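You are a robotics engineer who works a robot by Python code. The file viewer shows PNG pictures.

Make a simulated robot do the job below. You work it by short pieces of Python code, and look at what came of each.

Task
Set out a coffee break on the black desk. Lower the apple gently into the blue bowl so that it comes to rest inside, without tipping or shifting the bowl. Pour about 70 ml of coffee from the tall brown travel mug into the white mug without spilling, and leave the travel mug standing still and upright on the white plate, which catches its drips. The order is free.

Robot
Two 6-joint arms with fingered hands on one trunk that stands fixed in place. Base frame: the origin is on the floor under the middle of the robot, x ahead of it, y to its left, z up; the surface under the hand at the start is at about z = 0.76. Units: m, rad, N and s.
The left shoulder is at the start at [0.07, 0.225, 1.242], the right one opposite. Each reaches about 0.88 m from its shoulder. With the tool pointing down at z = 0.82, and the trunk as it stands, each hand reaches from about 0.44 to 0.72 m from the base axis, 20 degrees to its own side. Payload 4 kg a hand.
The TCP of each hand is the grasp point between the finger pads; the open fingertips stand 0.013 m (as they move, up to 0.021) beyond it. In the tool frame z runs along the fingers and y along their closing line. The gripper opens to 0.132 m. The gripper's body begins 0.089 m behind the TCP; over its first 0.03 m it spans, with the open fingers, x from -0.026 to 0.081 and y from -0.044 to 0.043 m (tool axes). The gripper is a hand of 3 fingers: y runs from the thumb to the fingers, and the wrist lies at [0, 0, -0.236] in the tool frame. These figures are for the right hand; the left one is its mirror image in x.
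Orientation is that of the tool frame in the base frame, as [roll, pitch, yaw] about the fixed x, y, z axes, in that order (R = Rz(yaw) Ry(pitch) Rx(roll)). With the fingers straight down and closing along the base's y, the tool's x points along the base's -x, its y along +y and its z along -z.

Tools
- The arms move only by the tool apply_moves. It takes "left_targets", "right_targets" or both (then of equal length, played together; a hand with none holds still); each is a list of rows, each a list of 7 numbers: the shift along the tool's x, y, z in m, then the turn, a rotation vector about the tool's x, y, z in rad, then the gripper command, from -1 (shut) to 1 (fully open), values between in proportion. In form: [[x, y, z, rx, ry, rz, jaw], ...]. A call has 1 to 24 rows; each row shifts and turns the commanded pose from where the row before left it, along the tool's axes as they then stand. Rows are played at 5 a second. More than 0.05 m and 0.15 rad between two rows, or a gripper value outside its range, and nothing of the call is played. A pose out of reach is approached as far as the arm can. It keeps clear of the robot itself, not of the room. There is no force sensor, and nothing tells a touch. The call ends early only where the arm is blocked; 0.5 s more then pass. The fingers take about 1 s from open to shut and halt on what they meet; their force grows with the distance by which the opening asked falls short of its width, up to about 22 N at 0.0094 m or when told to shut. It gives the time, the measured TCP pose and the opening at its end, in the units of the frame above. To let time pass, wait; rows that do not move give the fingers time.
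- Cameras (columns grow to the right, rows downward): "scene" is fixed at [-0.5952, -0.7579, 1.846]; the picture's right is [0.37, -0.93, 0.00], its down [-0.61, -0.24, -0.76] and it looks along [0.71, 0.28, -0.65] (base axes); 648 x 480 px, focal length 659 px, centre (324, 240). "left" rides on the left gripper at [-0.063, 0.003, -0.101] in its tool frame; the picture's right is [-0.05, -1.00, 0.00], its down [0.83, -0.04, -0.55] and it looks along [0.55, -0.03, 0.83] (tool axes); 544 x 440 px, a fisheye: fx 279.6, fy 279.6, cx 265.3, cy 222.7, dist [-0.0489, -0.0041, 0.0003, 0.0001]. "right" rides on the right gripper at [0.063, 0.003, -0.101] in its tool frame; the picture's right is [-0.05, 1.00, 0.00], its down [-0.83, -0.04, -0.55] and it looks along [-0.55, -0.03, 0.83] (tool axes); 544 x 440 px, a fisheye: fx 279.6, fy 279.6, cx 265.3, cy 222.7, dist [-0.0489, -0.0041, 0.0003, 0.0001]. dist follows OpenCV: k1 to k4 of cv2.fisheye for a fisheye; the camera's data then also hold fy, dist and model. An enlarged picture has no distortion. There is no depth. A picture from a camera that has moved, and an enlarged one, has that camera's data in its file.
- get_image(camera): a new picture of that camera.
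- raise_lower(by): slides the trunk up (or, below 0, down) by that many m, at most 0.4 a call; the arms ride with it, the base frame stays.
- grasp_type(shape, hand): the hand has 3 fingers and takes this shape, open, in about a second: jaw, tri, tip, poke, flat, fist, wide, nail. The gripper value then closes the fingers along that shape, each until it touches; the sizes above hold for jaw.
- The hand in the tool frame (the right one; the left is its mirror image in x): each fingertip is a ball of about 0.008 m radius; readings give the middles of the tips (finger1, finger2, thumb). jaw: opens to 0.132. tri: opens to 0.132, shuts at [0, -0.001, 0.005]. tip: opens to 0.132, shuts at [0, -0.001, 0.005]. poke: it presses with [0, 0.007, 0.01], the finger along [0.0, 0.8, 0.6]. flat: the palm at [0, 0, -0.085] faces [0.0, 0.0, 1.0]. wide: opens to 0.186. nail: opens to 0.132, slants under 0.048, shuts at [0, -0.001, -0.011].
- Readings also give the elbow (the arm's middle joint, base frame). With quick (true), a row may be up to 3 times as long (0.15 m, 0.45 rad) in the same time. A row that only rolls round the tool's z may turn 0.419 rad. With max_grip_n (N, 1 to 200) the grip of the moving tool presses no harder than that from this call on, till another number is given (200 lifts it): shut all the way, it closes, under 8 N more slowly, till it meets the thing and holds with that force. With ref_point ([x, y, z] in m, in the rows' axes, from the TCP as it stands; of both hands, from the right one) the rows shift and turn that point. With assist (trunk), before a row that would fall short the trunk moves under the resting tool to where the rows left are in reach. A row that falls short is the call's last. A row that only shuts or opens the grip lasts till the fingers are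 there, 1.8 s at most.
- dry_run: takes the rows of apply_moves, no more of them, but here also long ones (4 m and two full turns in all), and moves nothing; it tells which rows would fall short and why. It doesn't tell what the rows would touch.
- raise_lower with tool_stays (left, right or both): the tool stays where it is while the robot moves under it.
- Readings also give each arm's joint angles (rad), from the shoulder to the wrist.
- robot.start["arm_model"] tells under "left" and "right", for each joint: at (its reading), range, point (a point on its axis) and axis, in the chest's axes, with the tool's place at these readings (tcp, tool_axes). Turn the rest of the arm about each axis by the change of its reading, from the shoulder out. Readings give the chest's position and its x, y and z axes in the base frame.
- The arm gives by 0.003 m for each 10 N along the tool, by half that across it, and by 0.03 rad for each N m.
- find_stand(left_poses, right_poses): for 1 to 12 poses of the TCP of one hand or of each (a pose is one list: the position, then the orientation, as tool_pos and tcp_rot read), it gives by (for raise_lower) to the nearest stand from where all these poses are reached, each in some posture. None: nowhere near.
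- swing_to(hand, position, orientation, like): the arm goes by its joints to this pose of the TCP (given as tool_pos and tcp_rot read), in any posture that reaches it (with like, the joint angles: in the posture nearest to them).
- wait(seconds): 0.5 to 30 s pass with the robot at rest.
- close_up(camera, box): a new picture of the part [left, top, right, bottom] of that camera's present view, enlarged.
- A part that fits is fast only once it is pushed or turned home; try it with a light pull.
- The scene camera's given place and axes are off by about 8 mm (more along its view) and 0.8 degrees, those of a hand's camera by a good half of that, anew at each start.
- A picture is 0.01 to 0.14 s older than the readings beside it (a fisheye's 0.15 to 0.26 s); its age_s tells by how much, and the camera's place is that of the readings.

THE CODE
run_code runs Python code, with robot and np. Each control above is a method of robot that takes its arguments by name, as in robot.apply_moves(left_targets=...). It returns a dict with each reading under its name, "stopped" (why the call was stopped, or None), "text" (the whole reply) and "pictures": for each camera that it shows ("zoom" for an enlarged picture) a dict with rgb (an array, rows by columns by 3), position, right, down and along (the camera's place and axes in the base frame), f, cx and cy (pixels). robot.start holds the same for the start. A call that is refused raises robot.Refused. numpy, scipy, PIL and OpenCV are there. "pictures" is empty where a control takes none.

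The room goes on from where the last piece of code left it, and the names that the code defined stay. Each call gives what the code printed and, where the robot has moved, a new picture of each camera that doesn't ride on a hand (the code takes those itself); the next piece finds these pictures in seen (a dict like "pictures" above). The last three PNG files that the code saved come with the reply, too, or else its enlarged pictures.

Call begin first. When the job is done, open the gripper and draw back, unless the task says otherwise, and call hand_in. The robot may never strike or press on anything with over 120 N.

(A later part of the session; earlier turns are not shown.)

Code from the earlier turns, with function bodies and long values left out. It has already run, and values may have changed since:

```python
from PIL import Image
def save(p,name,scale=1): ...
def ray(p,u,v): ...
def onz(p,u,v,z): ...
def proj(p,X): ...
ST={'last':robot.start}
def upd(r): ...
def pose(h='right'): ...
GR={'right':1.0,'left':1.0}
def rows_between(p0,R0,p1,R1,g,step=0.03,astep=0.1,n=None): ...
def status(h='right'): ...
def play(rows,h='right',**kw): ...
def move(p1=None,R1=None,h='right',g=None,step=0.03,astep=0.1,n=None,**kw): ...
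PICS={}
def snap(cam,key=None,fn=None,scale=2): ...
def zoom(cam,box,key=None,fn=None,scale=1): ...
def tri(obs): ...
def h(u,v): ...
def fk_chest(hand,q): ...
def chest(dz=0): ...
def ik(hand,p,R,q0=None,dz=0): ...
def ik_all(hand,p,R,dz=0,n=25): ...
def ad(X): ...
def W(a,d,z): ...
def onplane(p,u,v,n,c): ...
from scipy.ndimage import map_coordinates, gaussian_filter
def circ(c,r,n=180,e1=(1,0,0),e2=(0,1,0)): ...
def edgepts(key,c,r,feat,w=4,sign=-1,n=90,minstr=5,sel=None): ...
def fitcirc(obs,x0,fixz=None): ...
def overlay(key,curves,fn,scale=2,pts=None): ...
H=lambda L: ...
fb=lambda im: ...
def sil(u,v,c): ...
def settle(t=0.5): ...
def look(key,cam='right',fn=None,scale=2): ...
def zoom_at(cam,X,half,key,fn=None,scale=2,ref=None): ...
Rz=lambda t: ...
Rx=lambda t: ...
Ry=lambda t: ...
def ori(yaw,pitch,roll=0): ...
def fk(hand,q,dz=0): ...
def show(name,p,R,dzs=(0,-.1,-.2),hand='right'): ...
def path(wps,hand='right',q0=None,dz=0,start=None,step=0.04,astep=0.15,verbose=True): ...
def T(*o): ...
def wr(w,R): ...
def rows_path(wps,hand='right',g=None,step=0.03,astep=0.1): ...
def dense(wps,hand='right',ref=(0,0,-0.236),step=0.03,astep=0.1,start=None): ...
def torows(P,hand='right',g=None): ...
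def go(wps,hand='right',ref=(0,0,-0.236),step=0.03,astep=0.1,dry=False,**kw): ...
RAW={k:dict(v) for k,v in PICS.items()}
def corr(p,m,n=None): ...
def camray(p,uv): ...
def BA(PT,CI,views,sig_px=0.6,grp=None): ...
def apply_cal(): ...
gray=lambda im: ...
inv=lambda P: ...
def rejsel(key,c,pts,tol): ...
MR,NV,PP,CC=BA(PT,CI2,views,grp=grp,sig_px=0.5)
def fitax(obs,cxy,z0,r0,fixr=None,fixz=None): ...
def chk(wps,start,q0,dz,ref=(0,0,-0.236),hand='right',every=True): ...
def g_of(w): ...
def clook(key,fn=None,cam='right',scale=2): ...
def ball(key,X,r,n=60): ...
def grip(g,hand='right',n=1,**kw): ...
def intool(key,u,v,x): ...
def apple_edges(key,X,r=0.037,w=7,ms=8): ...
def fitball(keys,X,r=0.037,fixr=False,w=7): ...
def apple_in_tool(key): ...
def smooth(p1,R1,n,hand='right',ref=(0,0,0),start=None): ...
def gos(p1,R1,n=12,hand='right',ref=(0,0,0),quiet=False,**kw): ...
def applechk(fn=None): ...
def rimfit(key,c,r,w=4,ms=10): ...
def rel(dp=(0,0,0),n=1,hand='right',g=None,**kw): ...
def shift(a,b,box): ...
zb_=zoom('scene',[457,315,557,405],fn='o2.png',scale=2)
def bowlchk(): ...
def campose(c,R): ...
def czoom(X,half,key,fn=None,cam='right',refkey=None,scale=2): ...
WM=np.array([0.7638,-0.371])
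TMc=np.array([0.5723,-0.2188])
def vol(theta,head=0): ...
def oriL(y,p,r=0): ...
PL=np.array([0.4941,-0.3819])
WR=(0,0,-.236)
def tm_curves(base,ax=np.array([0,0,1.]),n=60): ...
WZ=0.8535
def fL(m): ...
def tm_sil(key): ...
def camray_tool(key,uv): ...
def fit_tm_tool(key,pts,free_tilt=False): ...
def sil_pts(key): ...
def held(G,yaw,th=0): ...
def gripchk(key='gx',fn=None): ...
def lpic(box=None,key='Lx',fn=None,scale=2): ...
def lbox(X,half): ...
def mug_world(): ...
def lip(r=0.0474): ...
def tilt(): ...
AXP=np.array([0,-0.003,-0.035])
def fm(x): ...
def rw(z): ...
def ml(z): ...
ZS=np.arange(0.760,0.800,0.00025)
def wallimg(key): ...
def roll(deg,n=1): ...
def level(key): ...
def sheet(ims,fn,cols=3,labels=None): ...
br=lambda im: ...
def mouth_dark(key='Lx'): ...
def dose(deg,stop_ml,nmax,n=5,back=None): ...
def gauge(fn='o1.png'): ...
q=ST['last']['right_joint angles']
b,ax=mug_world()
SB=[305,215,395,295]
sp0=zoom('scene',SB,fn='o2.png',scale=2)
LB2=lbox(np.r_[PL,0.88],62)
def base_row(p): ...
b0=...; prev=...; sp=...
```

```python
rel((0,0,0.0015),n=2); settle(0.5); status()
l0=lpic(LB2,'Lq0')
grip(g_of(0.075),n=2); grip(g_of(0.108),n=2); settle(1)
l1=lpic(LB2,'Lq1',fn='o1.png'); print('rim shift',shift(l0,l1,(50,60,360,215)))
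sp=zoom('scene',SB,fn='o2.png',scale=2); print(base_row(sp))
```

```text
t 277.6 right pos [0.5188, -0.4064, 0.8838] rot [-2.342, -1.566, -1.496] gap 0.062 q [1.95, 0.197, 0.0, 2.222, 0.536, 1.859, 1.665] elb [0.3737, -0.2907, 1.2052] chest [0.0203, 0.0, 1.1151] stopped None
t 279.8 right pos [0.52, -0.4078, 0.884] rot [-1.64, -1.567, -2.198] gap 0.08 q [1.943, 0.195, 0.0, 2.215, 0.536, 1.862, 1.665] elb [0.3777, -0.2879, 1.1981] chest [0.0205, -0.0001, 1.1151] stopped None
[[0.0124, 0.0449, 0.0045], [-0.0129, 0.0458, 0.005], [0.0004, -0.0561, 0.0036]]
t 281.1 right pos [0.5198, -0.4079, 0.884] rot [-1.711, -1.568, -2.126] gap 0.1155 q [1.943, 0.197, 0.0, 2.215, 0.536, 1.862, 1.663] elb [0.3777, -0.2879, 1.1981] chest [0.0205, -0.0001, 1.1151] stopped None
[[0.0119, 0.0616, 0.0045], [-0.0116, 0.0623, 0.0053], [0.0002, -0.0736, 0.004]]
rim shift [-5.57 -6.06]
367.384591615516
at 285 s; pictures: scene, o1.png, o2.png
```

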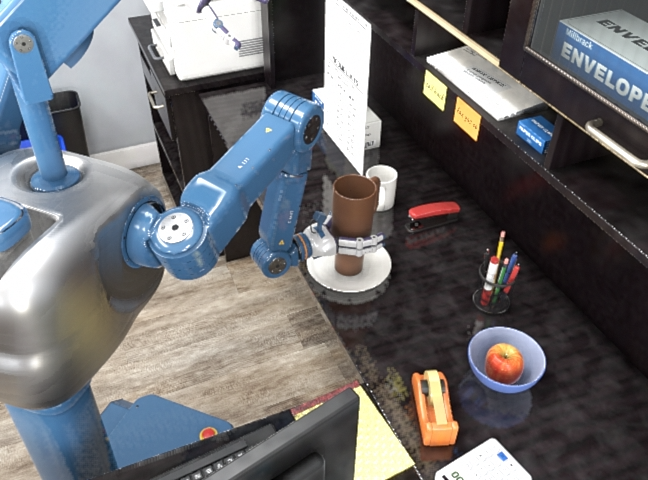

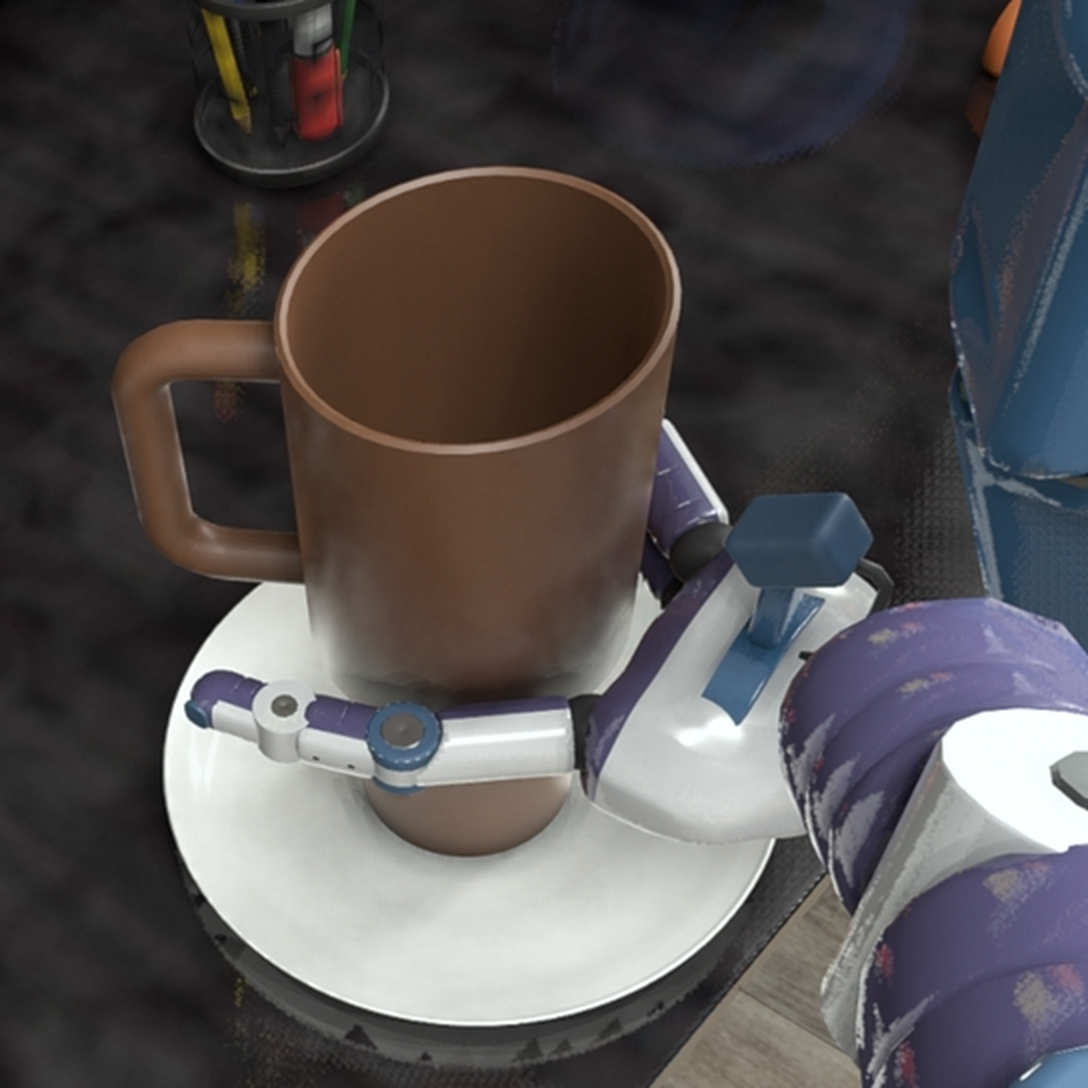

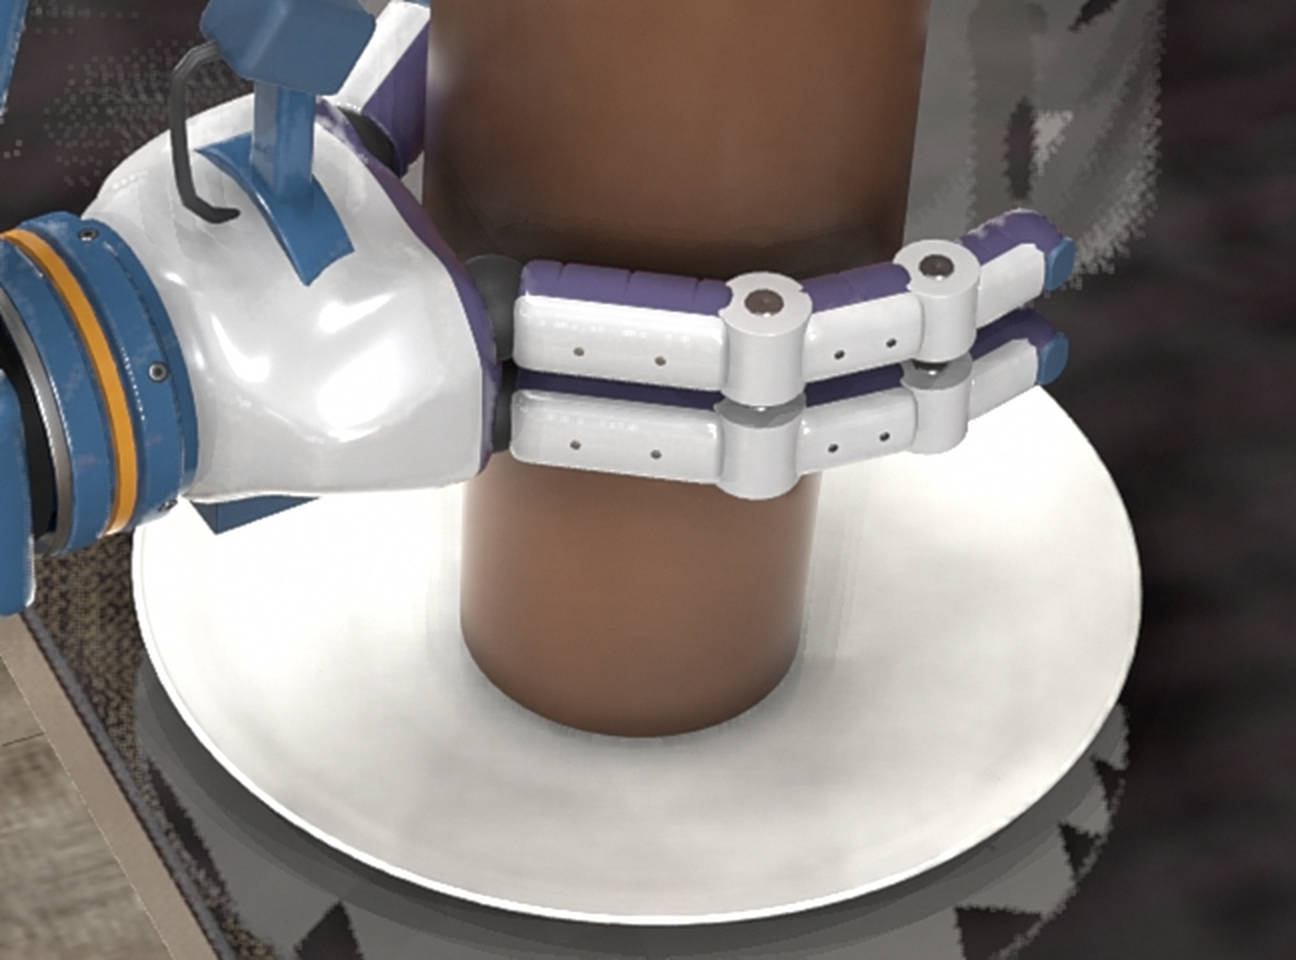

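```python
play([[0,-0.0005,-0.002,0,0,0,GR['right']]]*6); settle(1); l2=lpic(LB2,'Lq2'); print('rim shift',shift(l1,l2,(50,60,360,215)))
GR['right']=1.0
play([[0,0.0005,-0.003,0,0,0,1.0]]*4); settle(0.5); l3=lpic(LB2,'Lq3'); print('rim shift',shift(l2,l3,(50,60,360,215)))
p,R=pose(); gos(p-0.055*R[:,2],R,12); settle(1)
l4=lpic(LB2,'Lq4',fn='o1.png'); print('rim shift',shift(l3,l4,(50,60,360,215)))
clook('e1','e1.png')
```

```text
rim shift [8.99 4.39]
rim shift [ 0.11 -0.23]
t 293.0 right pos [0.4607, -0.3561, 0.8835] rot [-0.099, -1.57, 2.544] gap 0.1313 q [1.874, -0.182, 0.0, 2.363, 0.922, 1.859, 2.005] elb [0.3823, -0.169, 1.1808] chest [0.0227, -0.0009, 1.115] stopped None
rim shift [-0.07 -0.07]
at 294 s; pictures: scene, o1.png, e1.png
```

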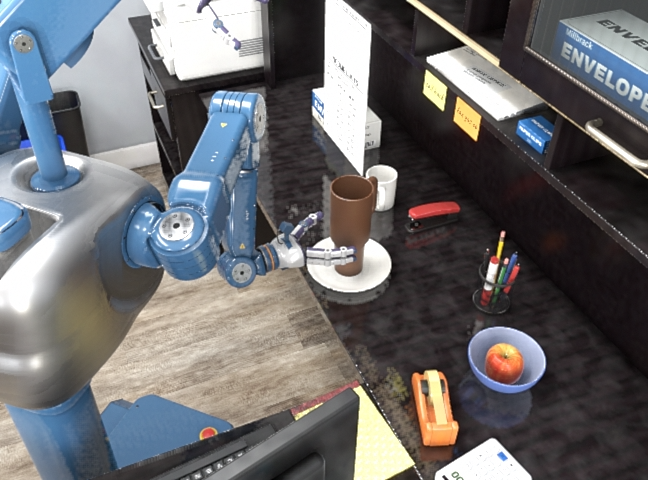

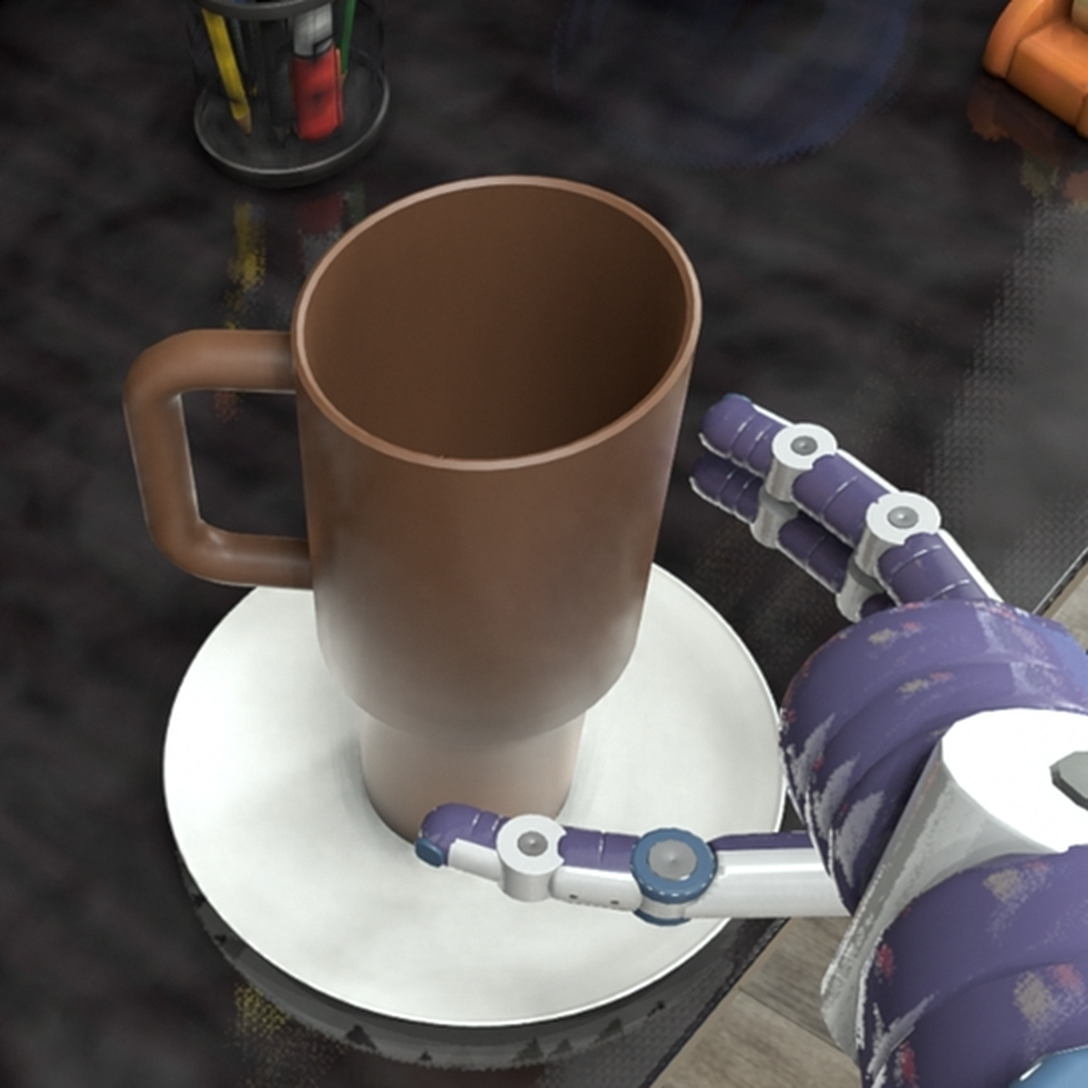

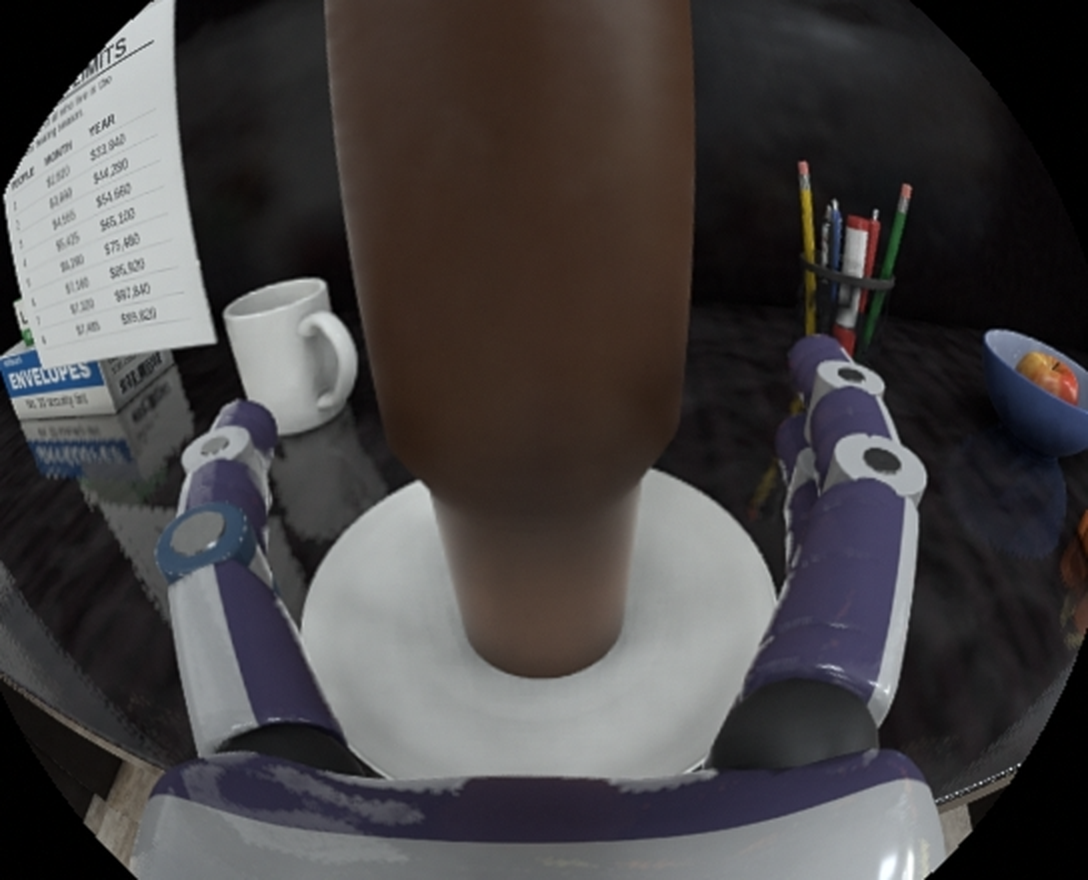

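```python
gauge('o3.png')
p_=lpic(lbox(W(.2,.78,.77),60)); Image.fromarray((255*(p_['rgb']/255.)**0.5).astype(np.uint8)).resize((1088,1088),Image.LANCZOS).save('o1.png')
upd(robot.raise_lower(by=0.17)); status()
cv=campose(np.r_[PL,1.195],ori(-40,30))
print(ad(cv[0]))
chk([(W(0.07,0.61,1.09),ori(-42,10)),cv],pose(),ST['last']['right_joint angles'],0);
```

```text
level 0.7863749999999972 14 72.26543839334398
[(34, 46), (36, 46), (38, 46), (39, 46), (41, 45), (43, 46), (45, 45), (47, 45), (49, 45), (51, 45), (52, 45), (54, 45), (56, 46), (58, 44), (60, 40), (62, 30), (63, 21), (65, 20), (67, 28), (69, 49), (71, 78), (73, 111), (75, 135), (76, 140), (78, 132), (80, 131), (82, 132), (84, 133)]
t 296.6 right pos [0.4603, -0.3552, 1.0535] rot [0.465, -1.571, 1.981] gap 0.1313 q [1.874, -0.183, 0.0, 2.375, 0.925, 1.866, 2.016] elb [0.3839, -0.1664, 1.3481] chest [0.0253, -0.0001, 1.2825] stopped None
[0.09  0.68  1.083]
[0.07 0.61 1.09] q [2.2  0.01 0.   2.5  0.71 1.64 1.77] err 0.0000 dq 0.11 min|q6| 1.64 elb [0.105 0.429 1.442] wr [0.058 0.378 1.131]
[0.09  0.68  1.083] q [2.52 0.5  0.   2.33 0.57 1.14 1.12] err 0.0000 dq 0.14 min|q6| 1.14 elb [-0.063  0.474  1.489] wr [0.072 0.476 1.201]
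at 297 s; pictures: scene, o3.png, o1.png
```

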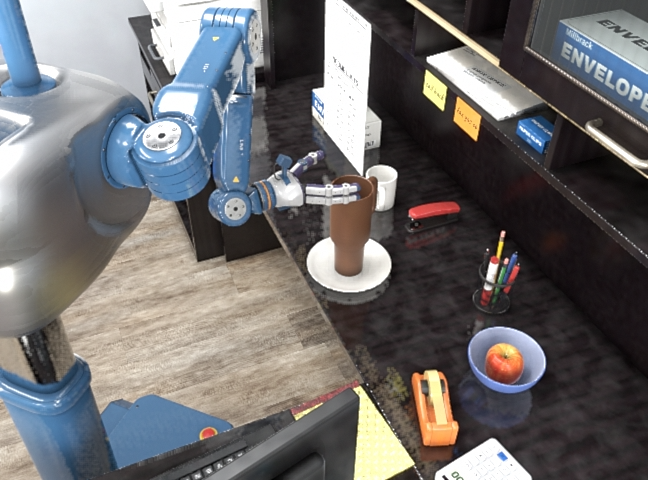

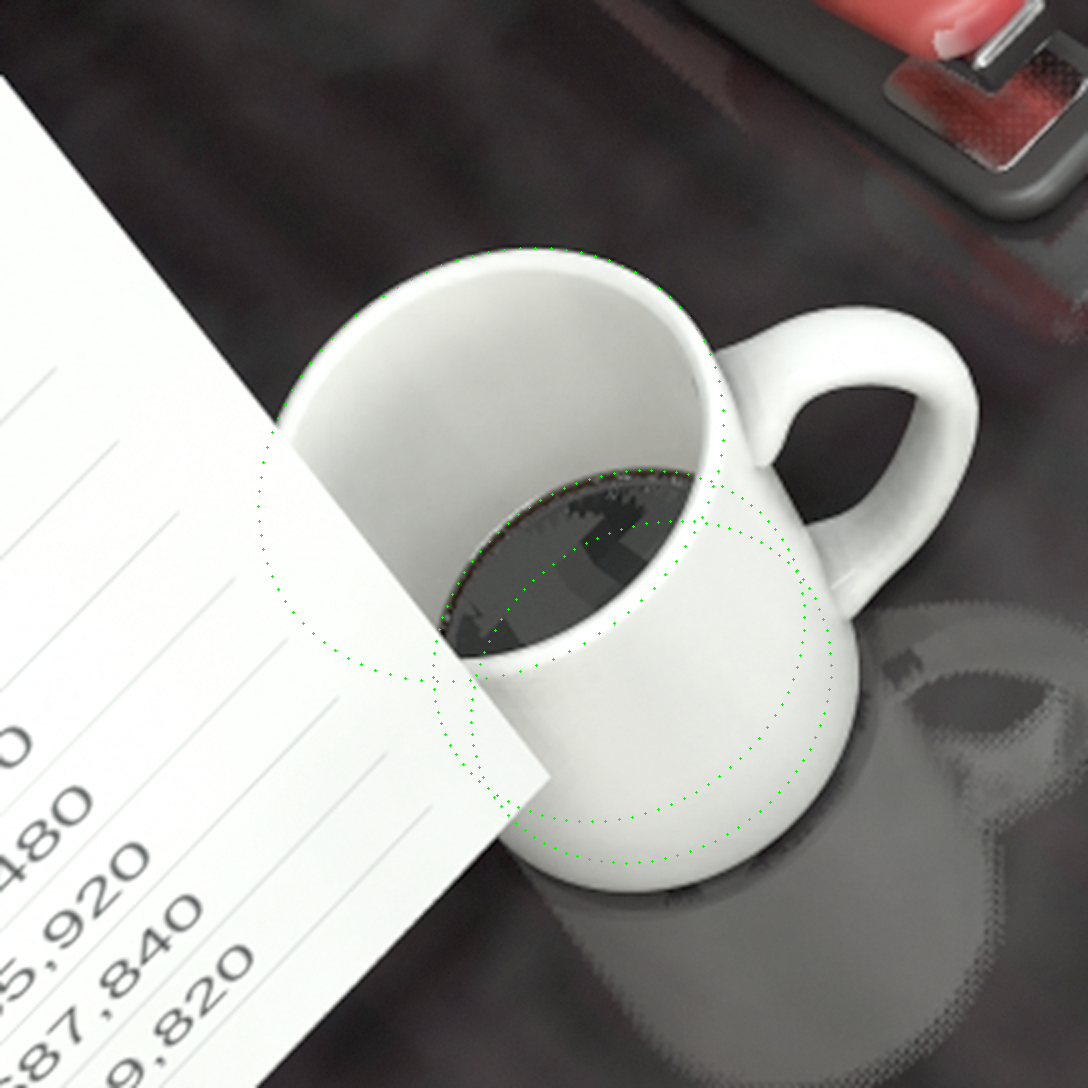

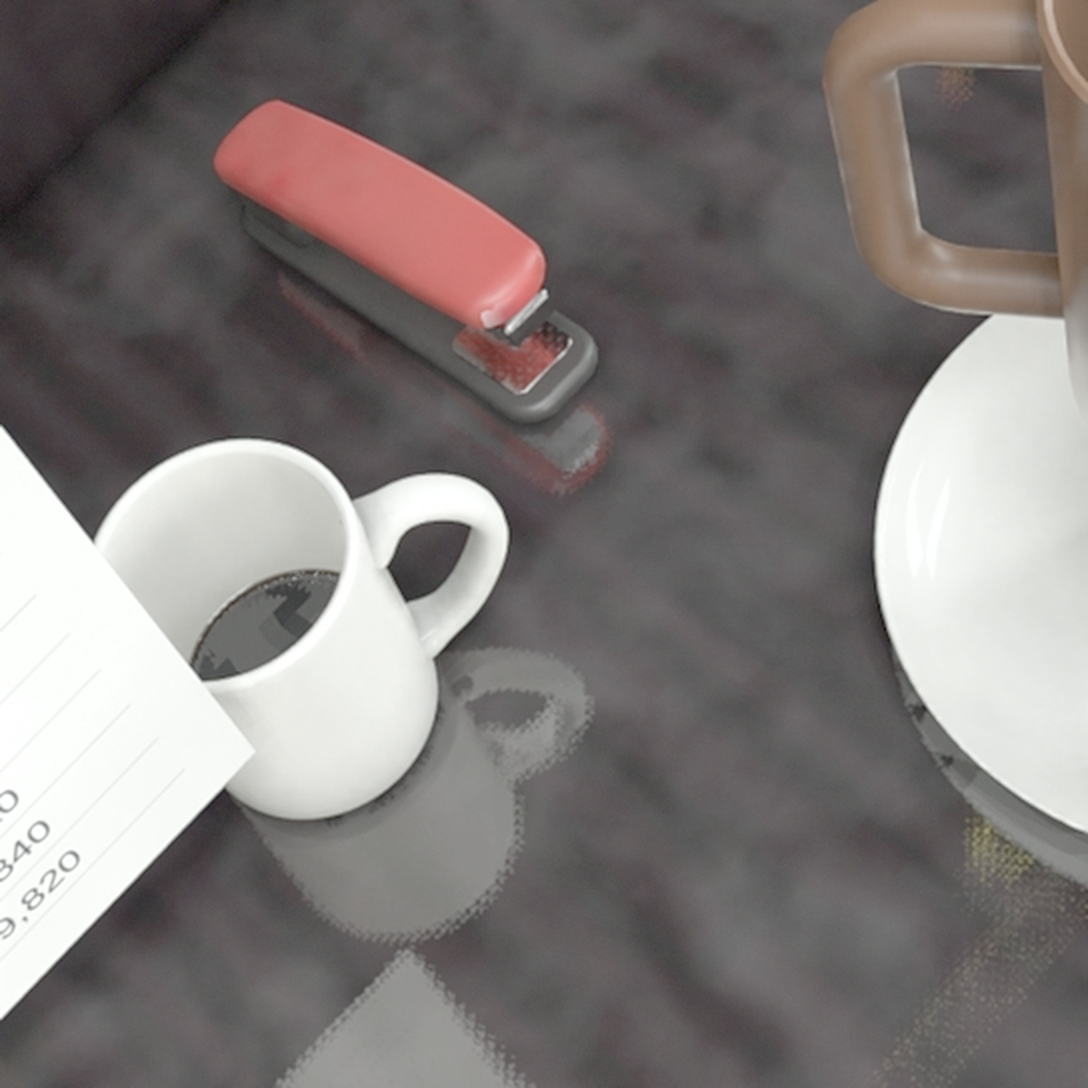

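```python
p,R=pose()
gos(W(0.07,0.60,1.10),ori(-42,12),10)
cv=campose(np.r_[PL,1.205],ori(-40,40))
gos(*cv,12); settle(1)
clook('e2','e2.png'); czoom([*PL,.9],78,'e2z',refkey='e2'); czoom([*PL,.79],30,'e2c',refkey='e2')
def ratio(kr,kc,c0,zr):
    x=np.array([*c0,zr,.0474])
    for w in (10,3):
        P=edgepts(kr,x[:3],x[3],fb,w=w*PICS[kr]['f']/560,minstr=3); x,e=fitcirc({kr:P},x,fixz=zr)
    cz=PICS[kr]['position'][2]; Dr=(cz-zr)*0.0474/x[3]
    y=np.array([x[0],x[1],zr-0.2,.032])
    for w in (6,2):
        P=edgepts(kc,y[:3],y[3],fb,w=w*PICS[kc]['f']/280,sign=1,minstr=0.5); y,e2=fitcirc({kc:P},y,fixz=zr-0.2)
    k=y[3]/(cz-y[2]); print('rim',x.round(4),round(e,2),'coffee',y.round(5),round(e2,2),'Drim',round(Dr,4),'k',round(k,5))
    return Dr,k,x,y
A0=ratio('za','zb',TMc,0.992); A1=ratio('e2z','e2c',PL,0.997)
for slope in (0.015,0.0235,0.03):
    r0=A0[1]*(A0[0]+0.191); dep=(r0+slope*0.191-A1[1]*A1[0])/(A1[1]+slope); print(slope,'r0',round(r0,4),'drop',round(dep-0.191,4),'ml',np.pi*(r0-slope*(dep-.191)/2)**2*(dep-.191)*1e6)
overlay('e2z',[circ(A1[2][:3],A1[2][3]),circ(A1[3][:3],A1[3][3])],'o1.png')
```

```text
t 299.1 right pos [0.4738, -0.3748, 1.0997] rot [-3.139, -1.365, -0.736] gap 0.1313 q [2.269, -0.07, 0.0, 2.541, 0.754, 1.546, 1.808] elb [0.3342, -0.2043, 1.4688] chest [0.0251, -0.0002, 1.2826] stopped None
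t 302.8 right pos [0.5279, -0.4043, 1.0841] rot [-3.142, -0.868, -0.697] gap 0.1313 q [2.648, 0.543, 0.0, 2.344, 0.759, 0.951, 0.929] elb [0.2306, -0.3919, 1.5114] chest [0.0248, -0.0003, 1.2826] stopped None
rim [ 0.5725 -0.2187  0.992   0.0475] 0.05 coffee [ 0.5725  -0.21838  0.792    0.03281] 0.04 Drim 0.2175 k 0.07849
rim [ 0.4908 -0.3835  0.997   0.0476] 0.05 coffee [ 0.49053 -0.38358  0.797    0.03026] 0.04 Drim 0.2071 k 0.07415
0.015 r0 0.0321 drop 0.0286 ml 91.09634664496497
0.0235 r0 0.0321 drop 0.0261 ml 82.68620108146975
0.03 r0 0.0321 drop 0.0245 ml 77.23150034987079
at 304 s; pictures: scene, e2.png, o1.png
```

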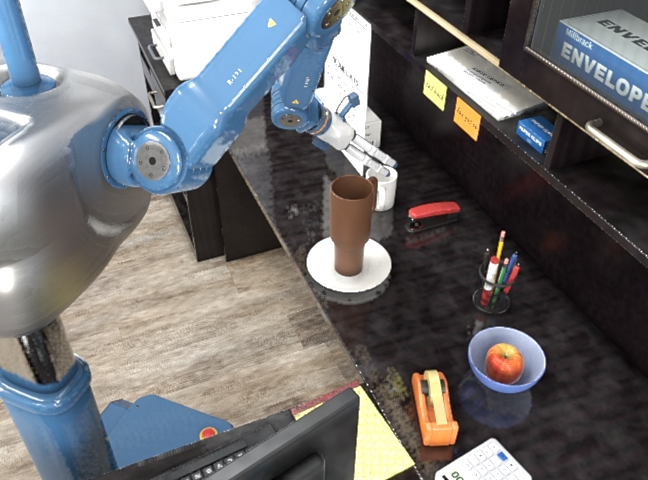

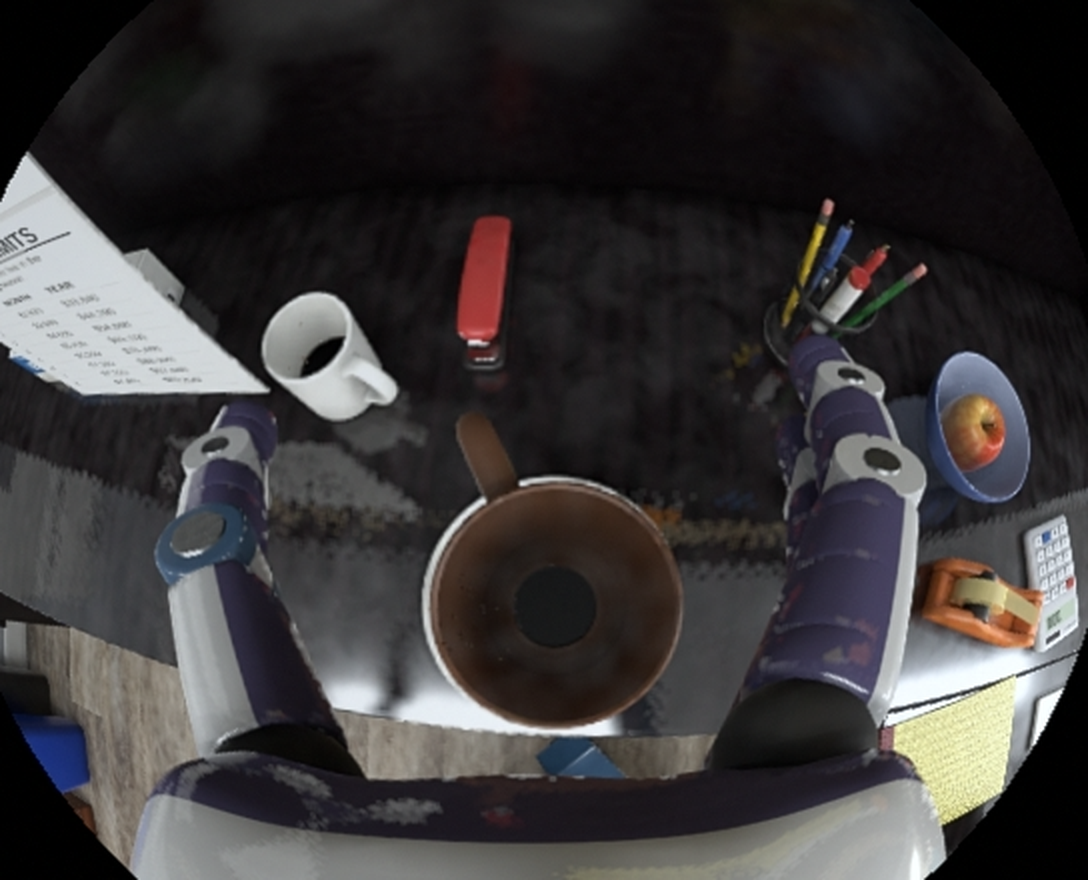

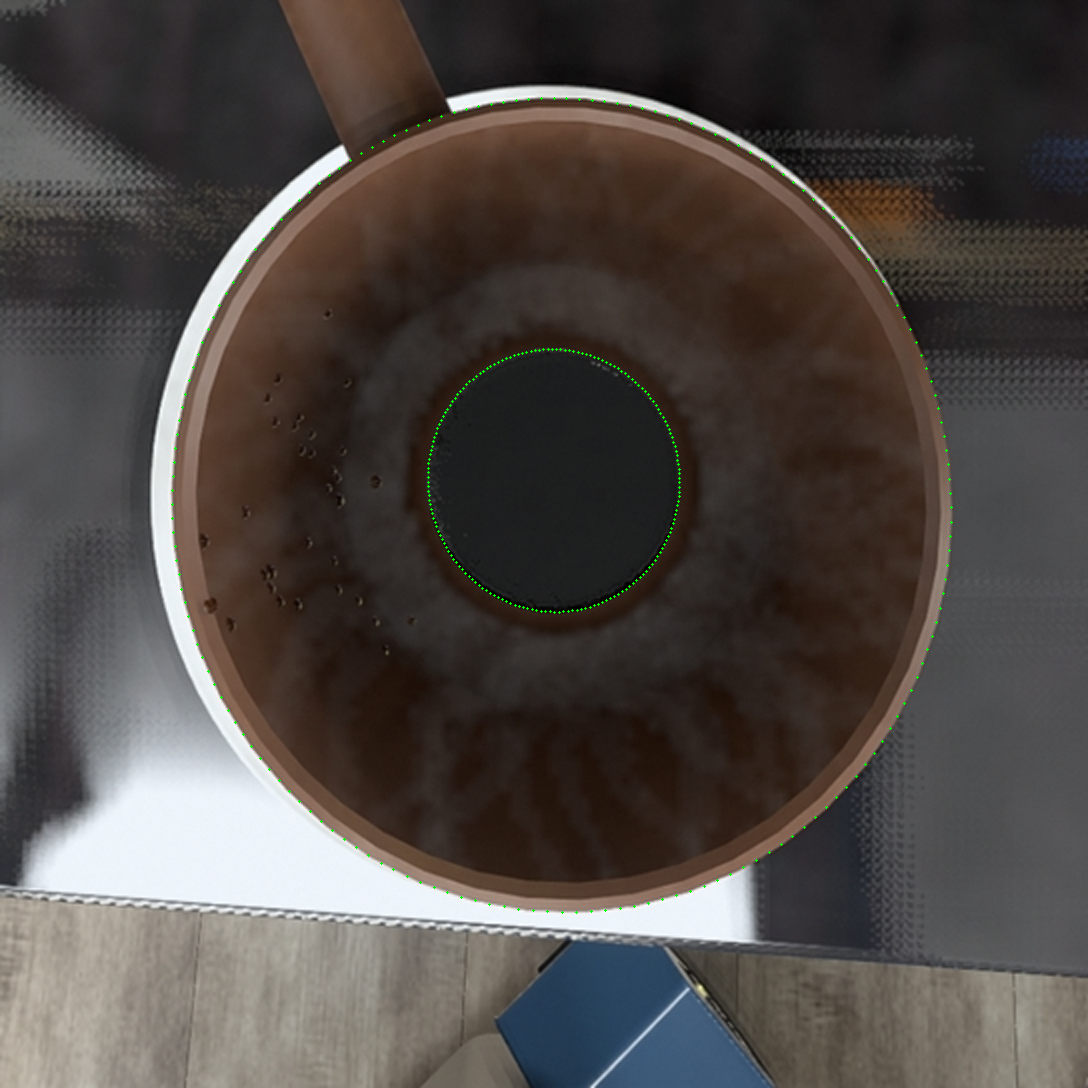

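```python
gos(W(0.17,0.70,1.065),ori(-25,40),12); settle(1)
clook('e3'); czoom([.775,-.375,.82],38,'e3m',refkey='e3')
P=edgepts('e3m',[*WM,WZ],.04,gray,w=12,minstr=15,sel=lambda a:(a<110 or a>250)); xr,e=fitcirc({'e3m':P},[*WM,WZ,.04],fixz=WZ); print('rim',xr,e,len(P))
P0=edgepts('c4m',[*WM,WZ],.04,gray,w=12,minstr=15,sel=lambda a:(a<110 or a>250)); xr0,e=fitcirc({'c4m':P0},[*WM,WZ,.04],fixz=WZ); print('rim0',xr0,e,len(P0))
def wallprof(key,c):
    p=PICS[key]; im=p['rgb'].astype(float).mean(2); v=np.r_[c,0]-p['position']; a0=np.arctan2(v[1],v[0]); out=[]
    for az in np.radians(np.arange(-30,31,5))+a0:
        uv=proj(p,np.array([np.r_[c,z]+rw(z)*np.array([np.cos(az),np.sin(az),0]) for z in ZS])); out.append(map_coordinates(im,[uv[:,1],uv[:,0]],order=1))
    return np.median(out,0)
w0=wallprof('c4m',xr0[:2]); w1=wallprof('e3m',xr[:2])
print('empty',[(round(float(z),4),int(v)) for z,v in zip(ZS[12:48:2],w0[12:48:2])])
j=np.gradient(gaussian_filter(w1,1.5)).argmax(); print('level',ZS[j],ml(ZS[j]))
overlay('e3m',[circ(xr[:3],xr[3],90),circ([*xr[:2],ZS[j]],rw(ZS[j]),90)],'o1.png')
z=czoom([.775,-.375,.77],85,'e3w',refkey='e3'); Image.fromarray((255*(z['rgb']/255.)**0.5).astype(np.uint8)).resize((1088,1088),Image.LANCZOS).save('o2.png')
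```

```text
t 306.3 right pos [0.6173, -0.3746, 1.065] rot [-3.14, -0.871, -0.44] gap 0.1313 q [2.485, 0.396, 0.0, 2.096, 0.555, 0.668, 0.993] elb [0.2763, -0.3491, 1.5034] chest [0.025, -0.0001, 1.2826] stopped None
rim [ 0.76362182 -0.37053461  0.8535      0.03980954] 0.05834500091475089 55
rim0 [ 0.76399776 -0.37130302  0.8535      0.03985576] 0.05302372480731687 55
empty [(0.763, 88), (0.7635, 87), (0.764, 87), (0.7645, 93), (0.765, 93), (0.7655, 87), (0.766, 78), (0.7665, 73), (0.767, 73), (0.7675, 74), (0.768, 76), (0.7685, 79), (0.769, 81), (0.7695, 83), (0.77, 85), (0.7705, 88), (0.771, 89), (0.7715, 91)]
level 0.7862499999999971 71.80117754893466
at 307 s; pictures: scene, o1.png, o2.png
```

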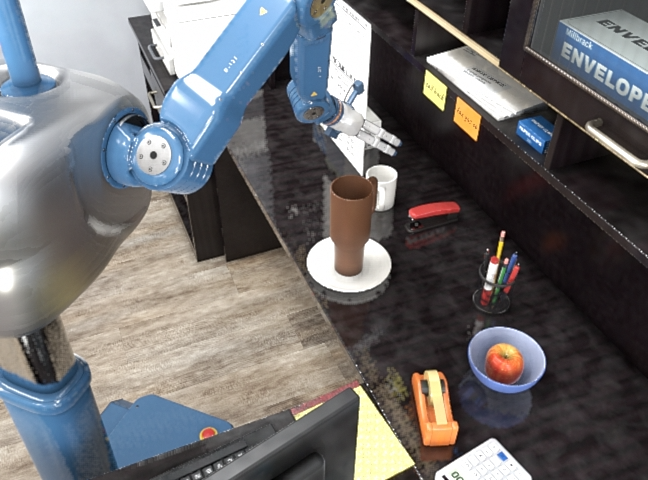

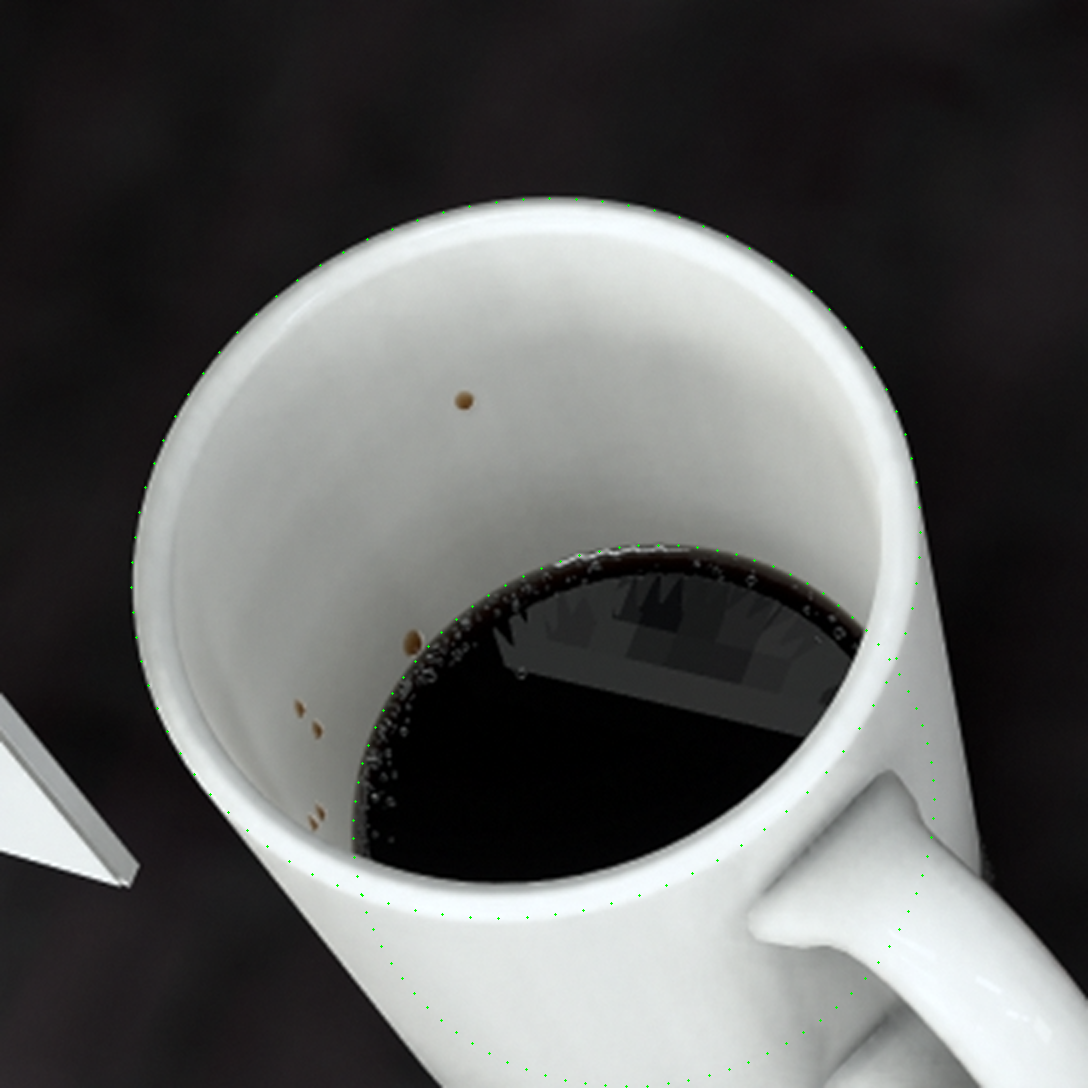

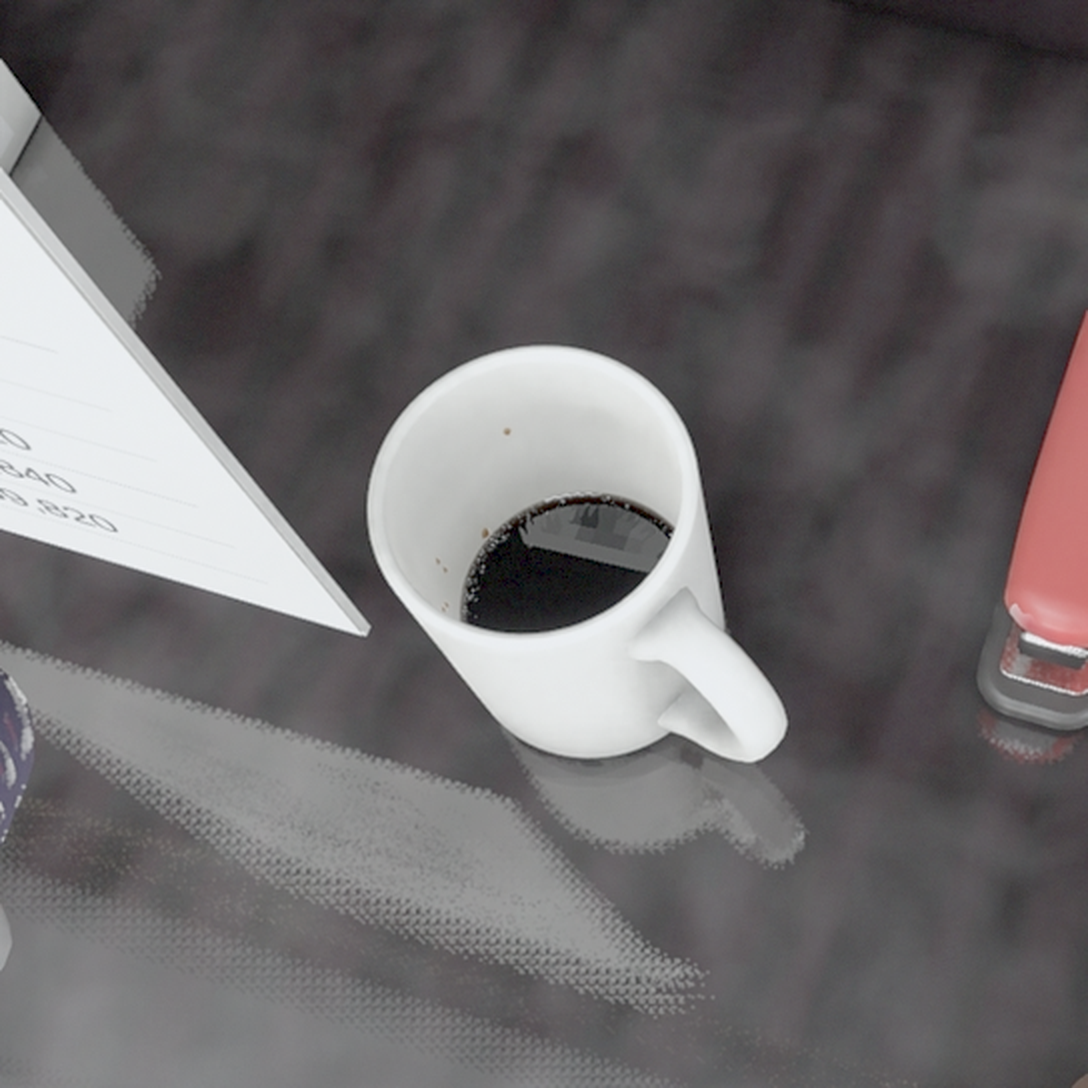

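```python
pl_,Rl_=pose('left')
gos(np.array([0.56,0.18,1.36]),oriL(-30,50,10),16,hand='left',ref=WR)
gos(*wr((0.42,-0.20,1.30),ori(0,35)),14,ref=WR)
settle(2); status(); status('left')
zoom('scene',[280,140,580,410],fn='o1.png',scale=2)
zb_=zoom('scene',[457,315,557,405],fn='o2.png',scale=1.5); print('bowl shift px',shift(PICS['zbowl'],zb_,(440,150,560,380)))
s_=snap('scene'); 
for n,bx_ in dict(stapler=(400,195,465,235),pens=(470,265,525,315),tape=(408,365,462,448),calc=(435,435,530,478),paper=(330,60,368,160)).items(): print(n,shift(RAW['s2'],s_,bx_))
```

```text
Traceback (most recent call last):
  File "code75", line 3, in <module>
    gos(np.array([0.56,0.18,1.36]),oriL(-30,50,10),16,hand='left',ref=WR)
    ~~~^^^^^^^^^^^^^^^^^^^^^^^^^^^^^^^^^^^^^^^^^^^^^^^^^^^^^^^^^^^^^^^^^^
  File "code35", line 11, in gos
    if 'short' in t: raise RuntimeError('DRY: '+t)
                     ^^^^^^^^^^^^^^^^^^^^^^^^^^^^^
RuntimeError: DRY: left hand would fall short: row 10, 11, 12, 13, 14 (row 10: joint 1 at its end (1 is at the shoulder); short by 0.022 m and 0.07 rad; the last pose is in reach with the trunk moved by -0.25 m; with assist the robot looks for a place from which the rows are in reach)
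left fingertips at the last pose, as now bent (base frame): [[0.613, 0.23, 1.371], [0.599, 0.242, 1.356], [0.515, 0.119, 1.348]]
at 307 s; pictures: scene
```

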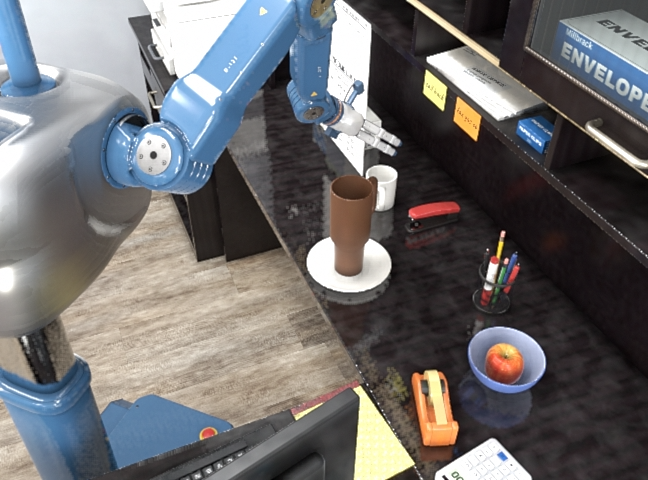

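```python
gos(*wr((0.56,0.18,1.50),oriL(-10,88,0)),24,hand='left',ref=WR)
gos(*wr((0.42,-0.20,1.30),ori(0,35)),14,ref=WR)
settle(2); status(); status('left')
zoom('scene',[280,140,580,410],fn='o1.png',scale=2)
zb_=zoom('scene',[457,315,557,405],fn='o2.png',scale=1.5); print('bowl shift px',shift(PICS['zbowl'],zb_,(440,150,560,380)))
s_=snap('scene'); 
for n,bx_ in dict(stapler=(400,195,465,235),pens=(470,265,525,315),tape=(408,365,462,448),calc=(435,435,530,478)).items(): print(n,shift(RAW['s2'],s_,bx_))
```

```text
t 312.5 left pos [0.5656, 0.1774, 1.263] rot [-3.14, 0.037, 2.974] gap 0.1319 q [2.763, -0.119, 0.0, 1.478, 0.124, -1.23, 1.412] elb [0.2157, 0.1855, 1.5716] chest [0.024, 0.0013, 1.2837] stopped None
t 315.9 right pos [0.6093, -0.2037, 1.1629] rot [-3.139, -0.965, -0.003] gap 0.1313 q [2.772, -0.155, 0.0, 2.281, -0.072, 0.494, 1.787] elb [0.2145, -0.1766, 1.5692] chest [0.0243, 0.0012, 1.2837] stopped None
t 317.9 right pos [0.609, -0.2028, 1.1634] rot [-3.139, -0.965, -0.001] gap 0.1313 q [2.773, -0.157, 0.0, 2.279, -0.075, 0.49, 1.791] elb [0.2127, -0.1743, 1.5704] chest [0.0244, 0.0015, 1.2837] stopped None
t 317.9 left pos [0.5666, 0.1773, 1.2625] rot [-3.14, 0.037, 2.974] gap 0.1319 q [2.761, -0.119, 0.0, 1.477, 0.122, -1.23, 1.412] elb [0.2183, 0.1841, 1.5697] chest [0.0244, 0.0015, 1.2837] stopped None
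bowl shift px [ 1.54 -0.17]
stapler [-0.13 -0.18]
pens [-0.02  0.01]
tape [ 0.03 -0.02]
calc [ 0.02 -0.02]
at 318 s; pictures: scene, o1.png, o2.png
```

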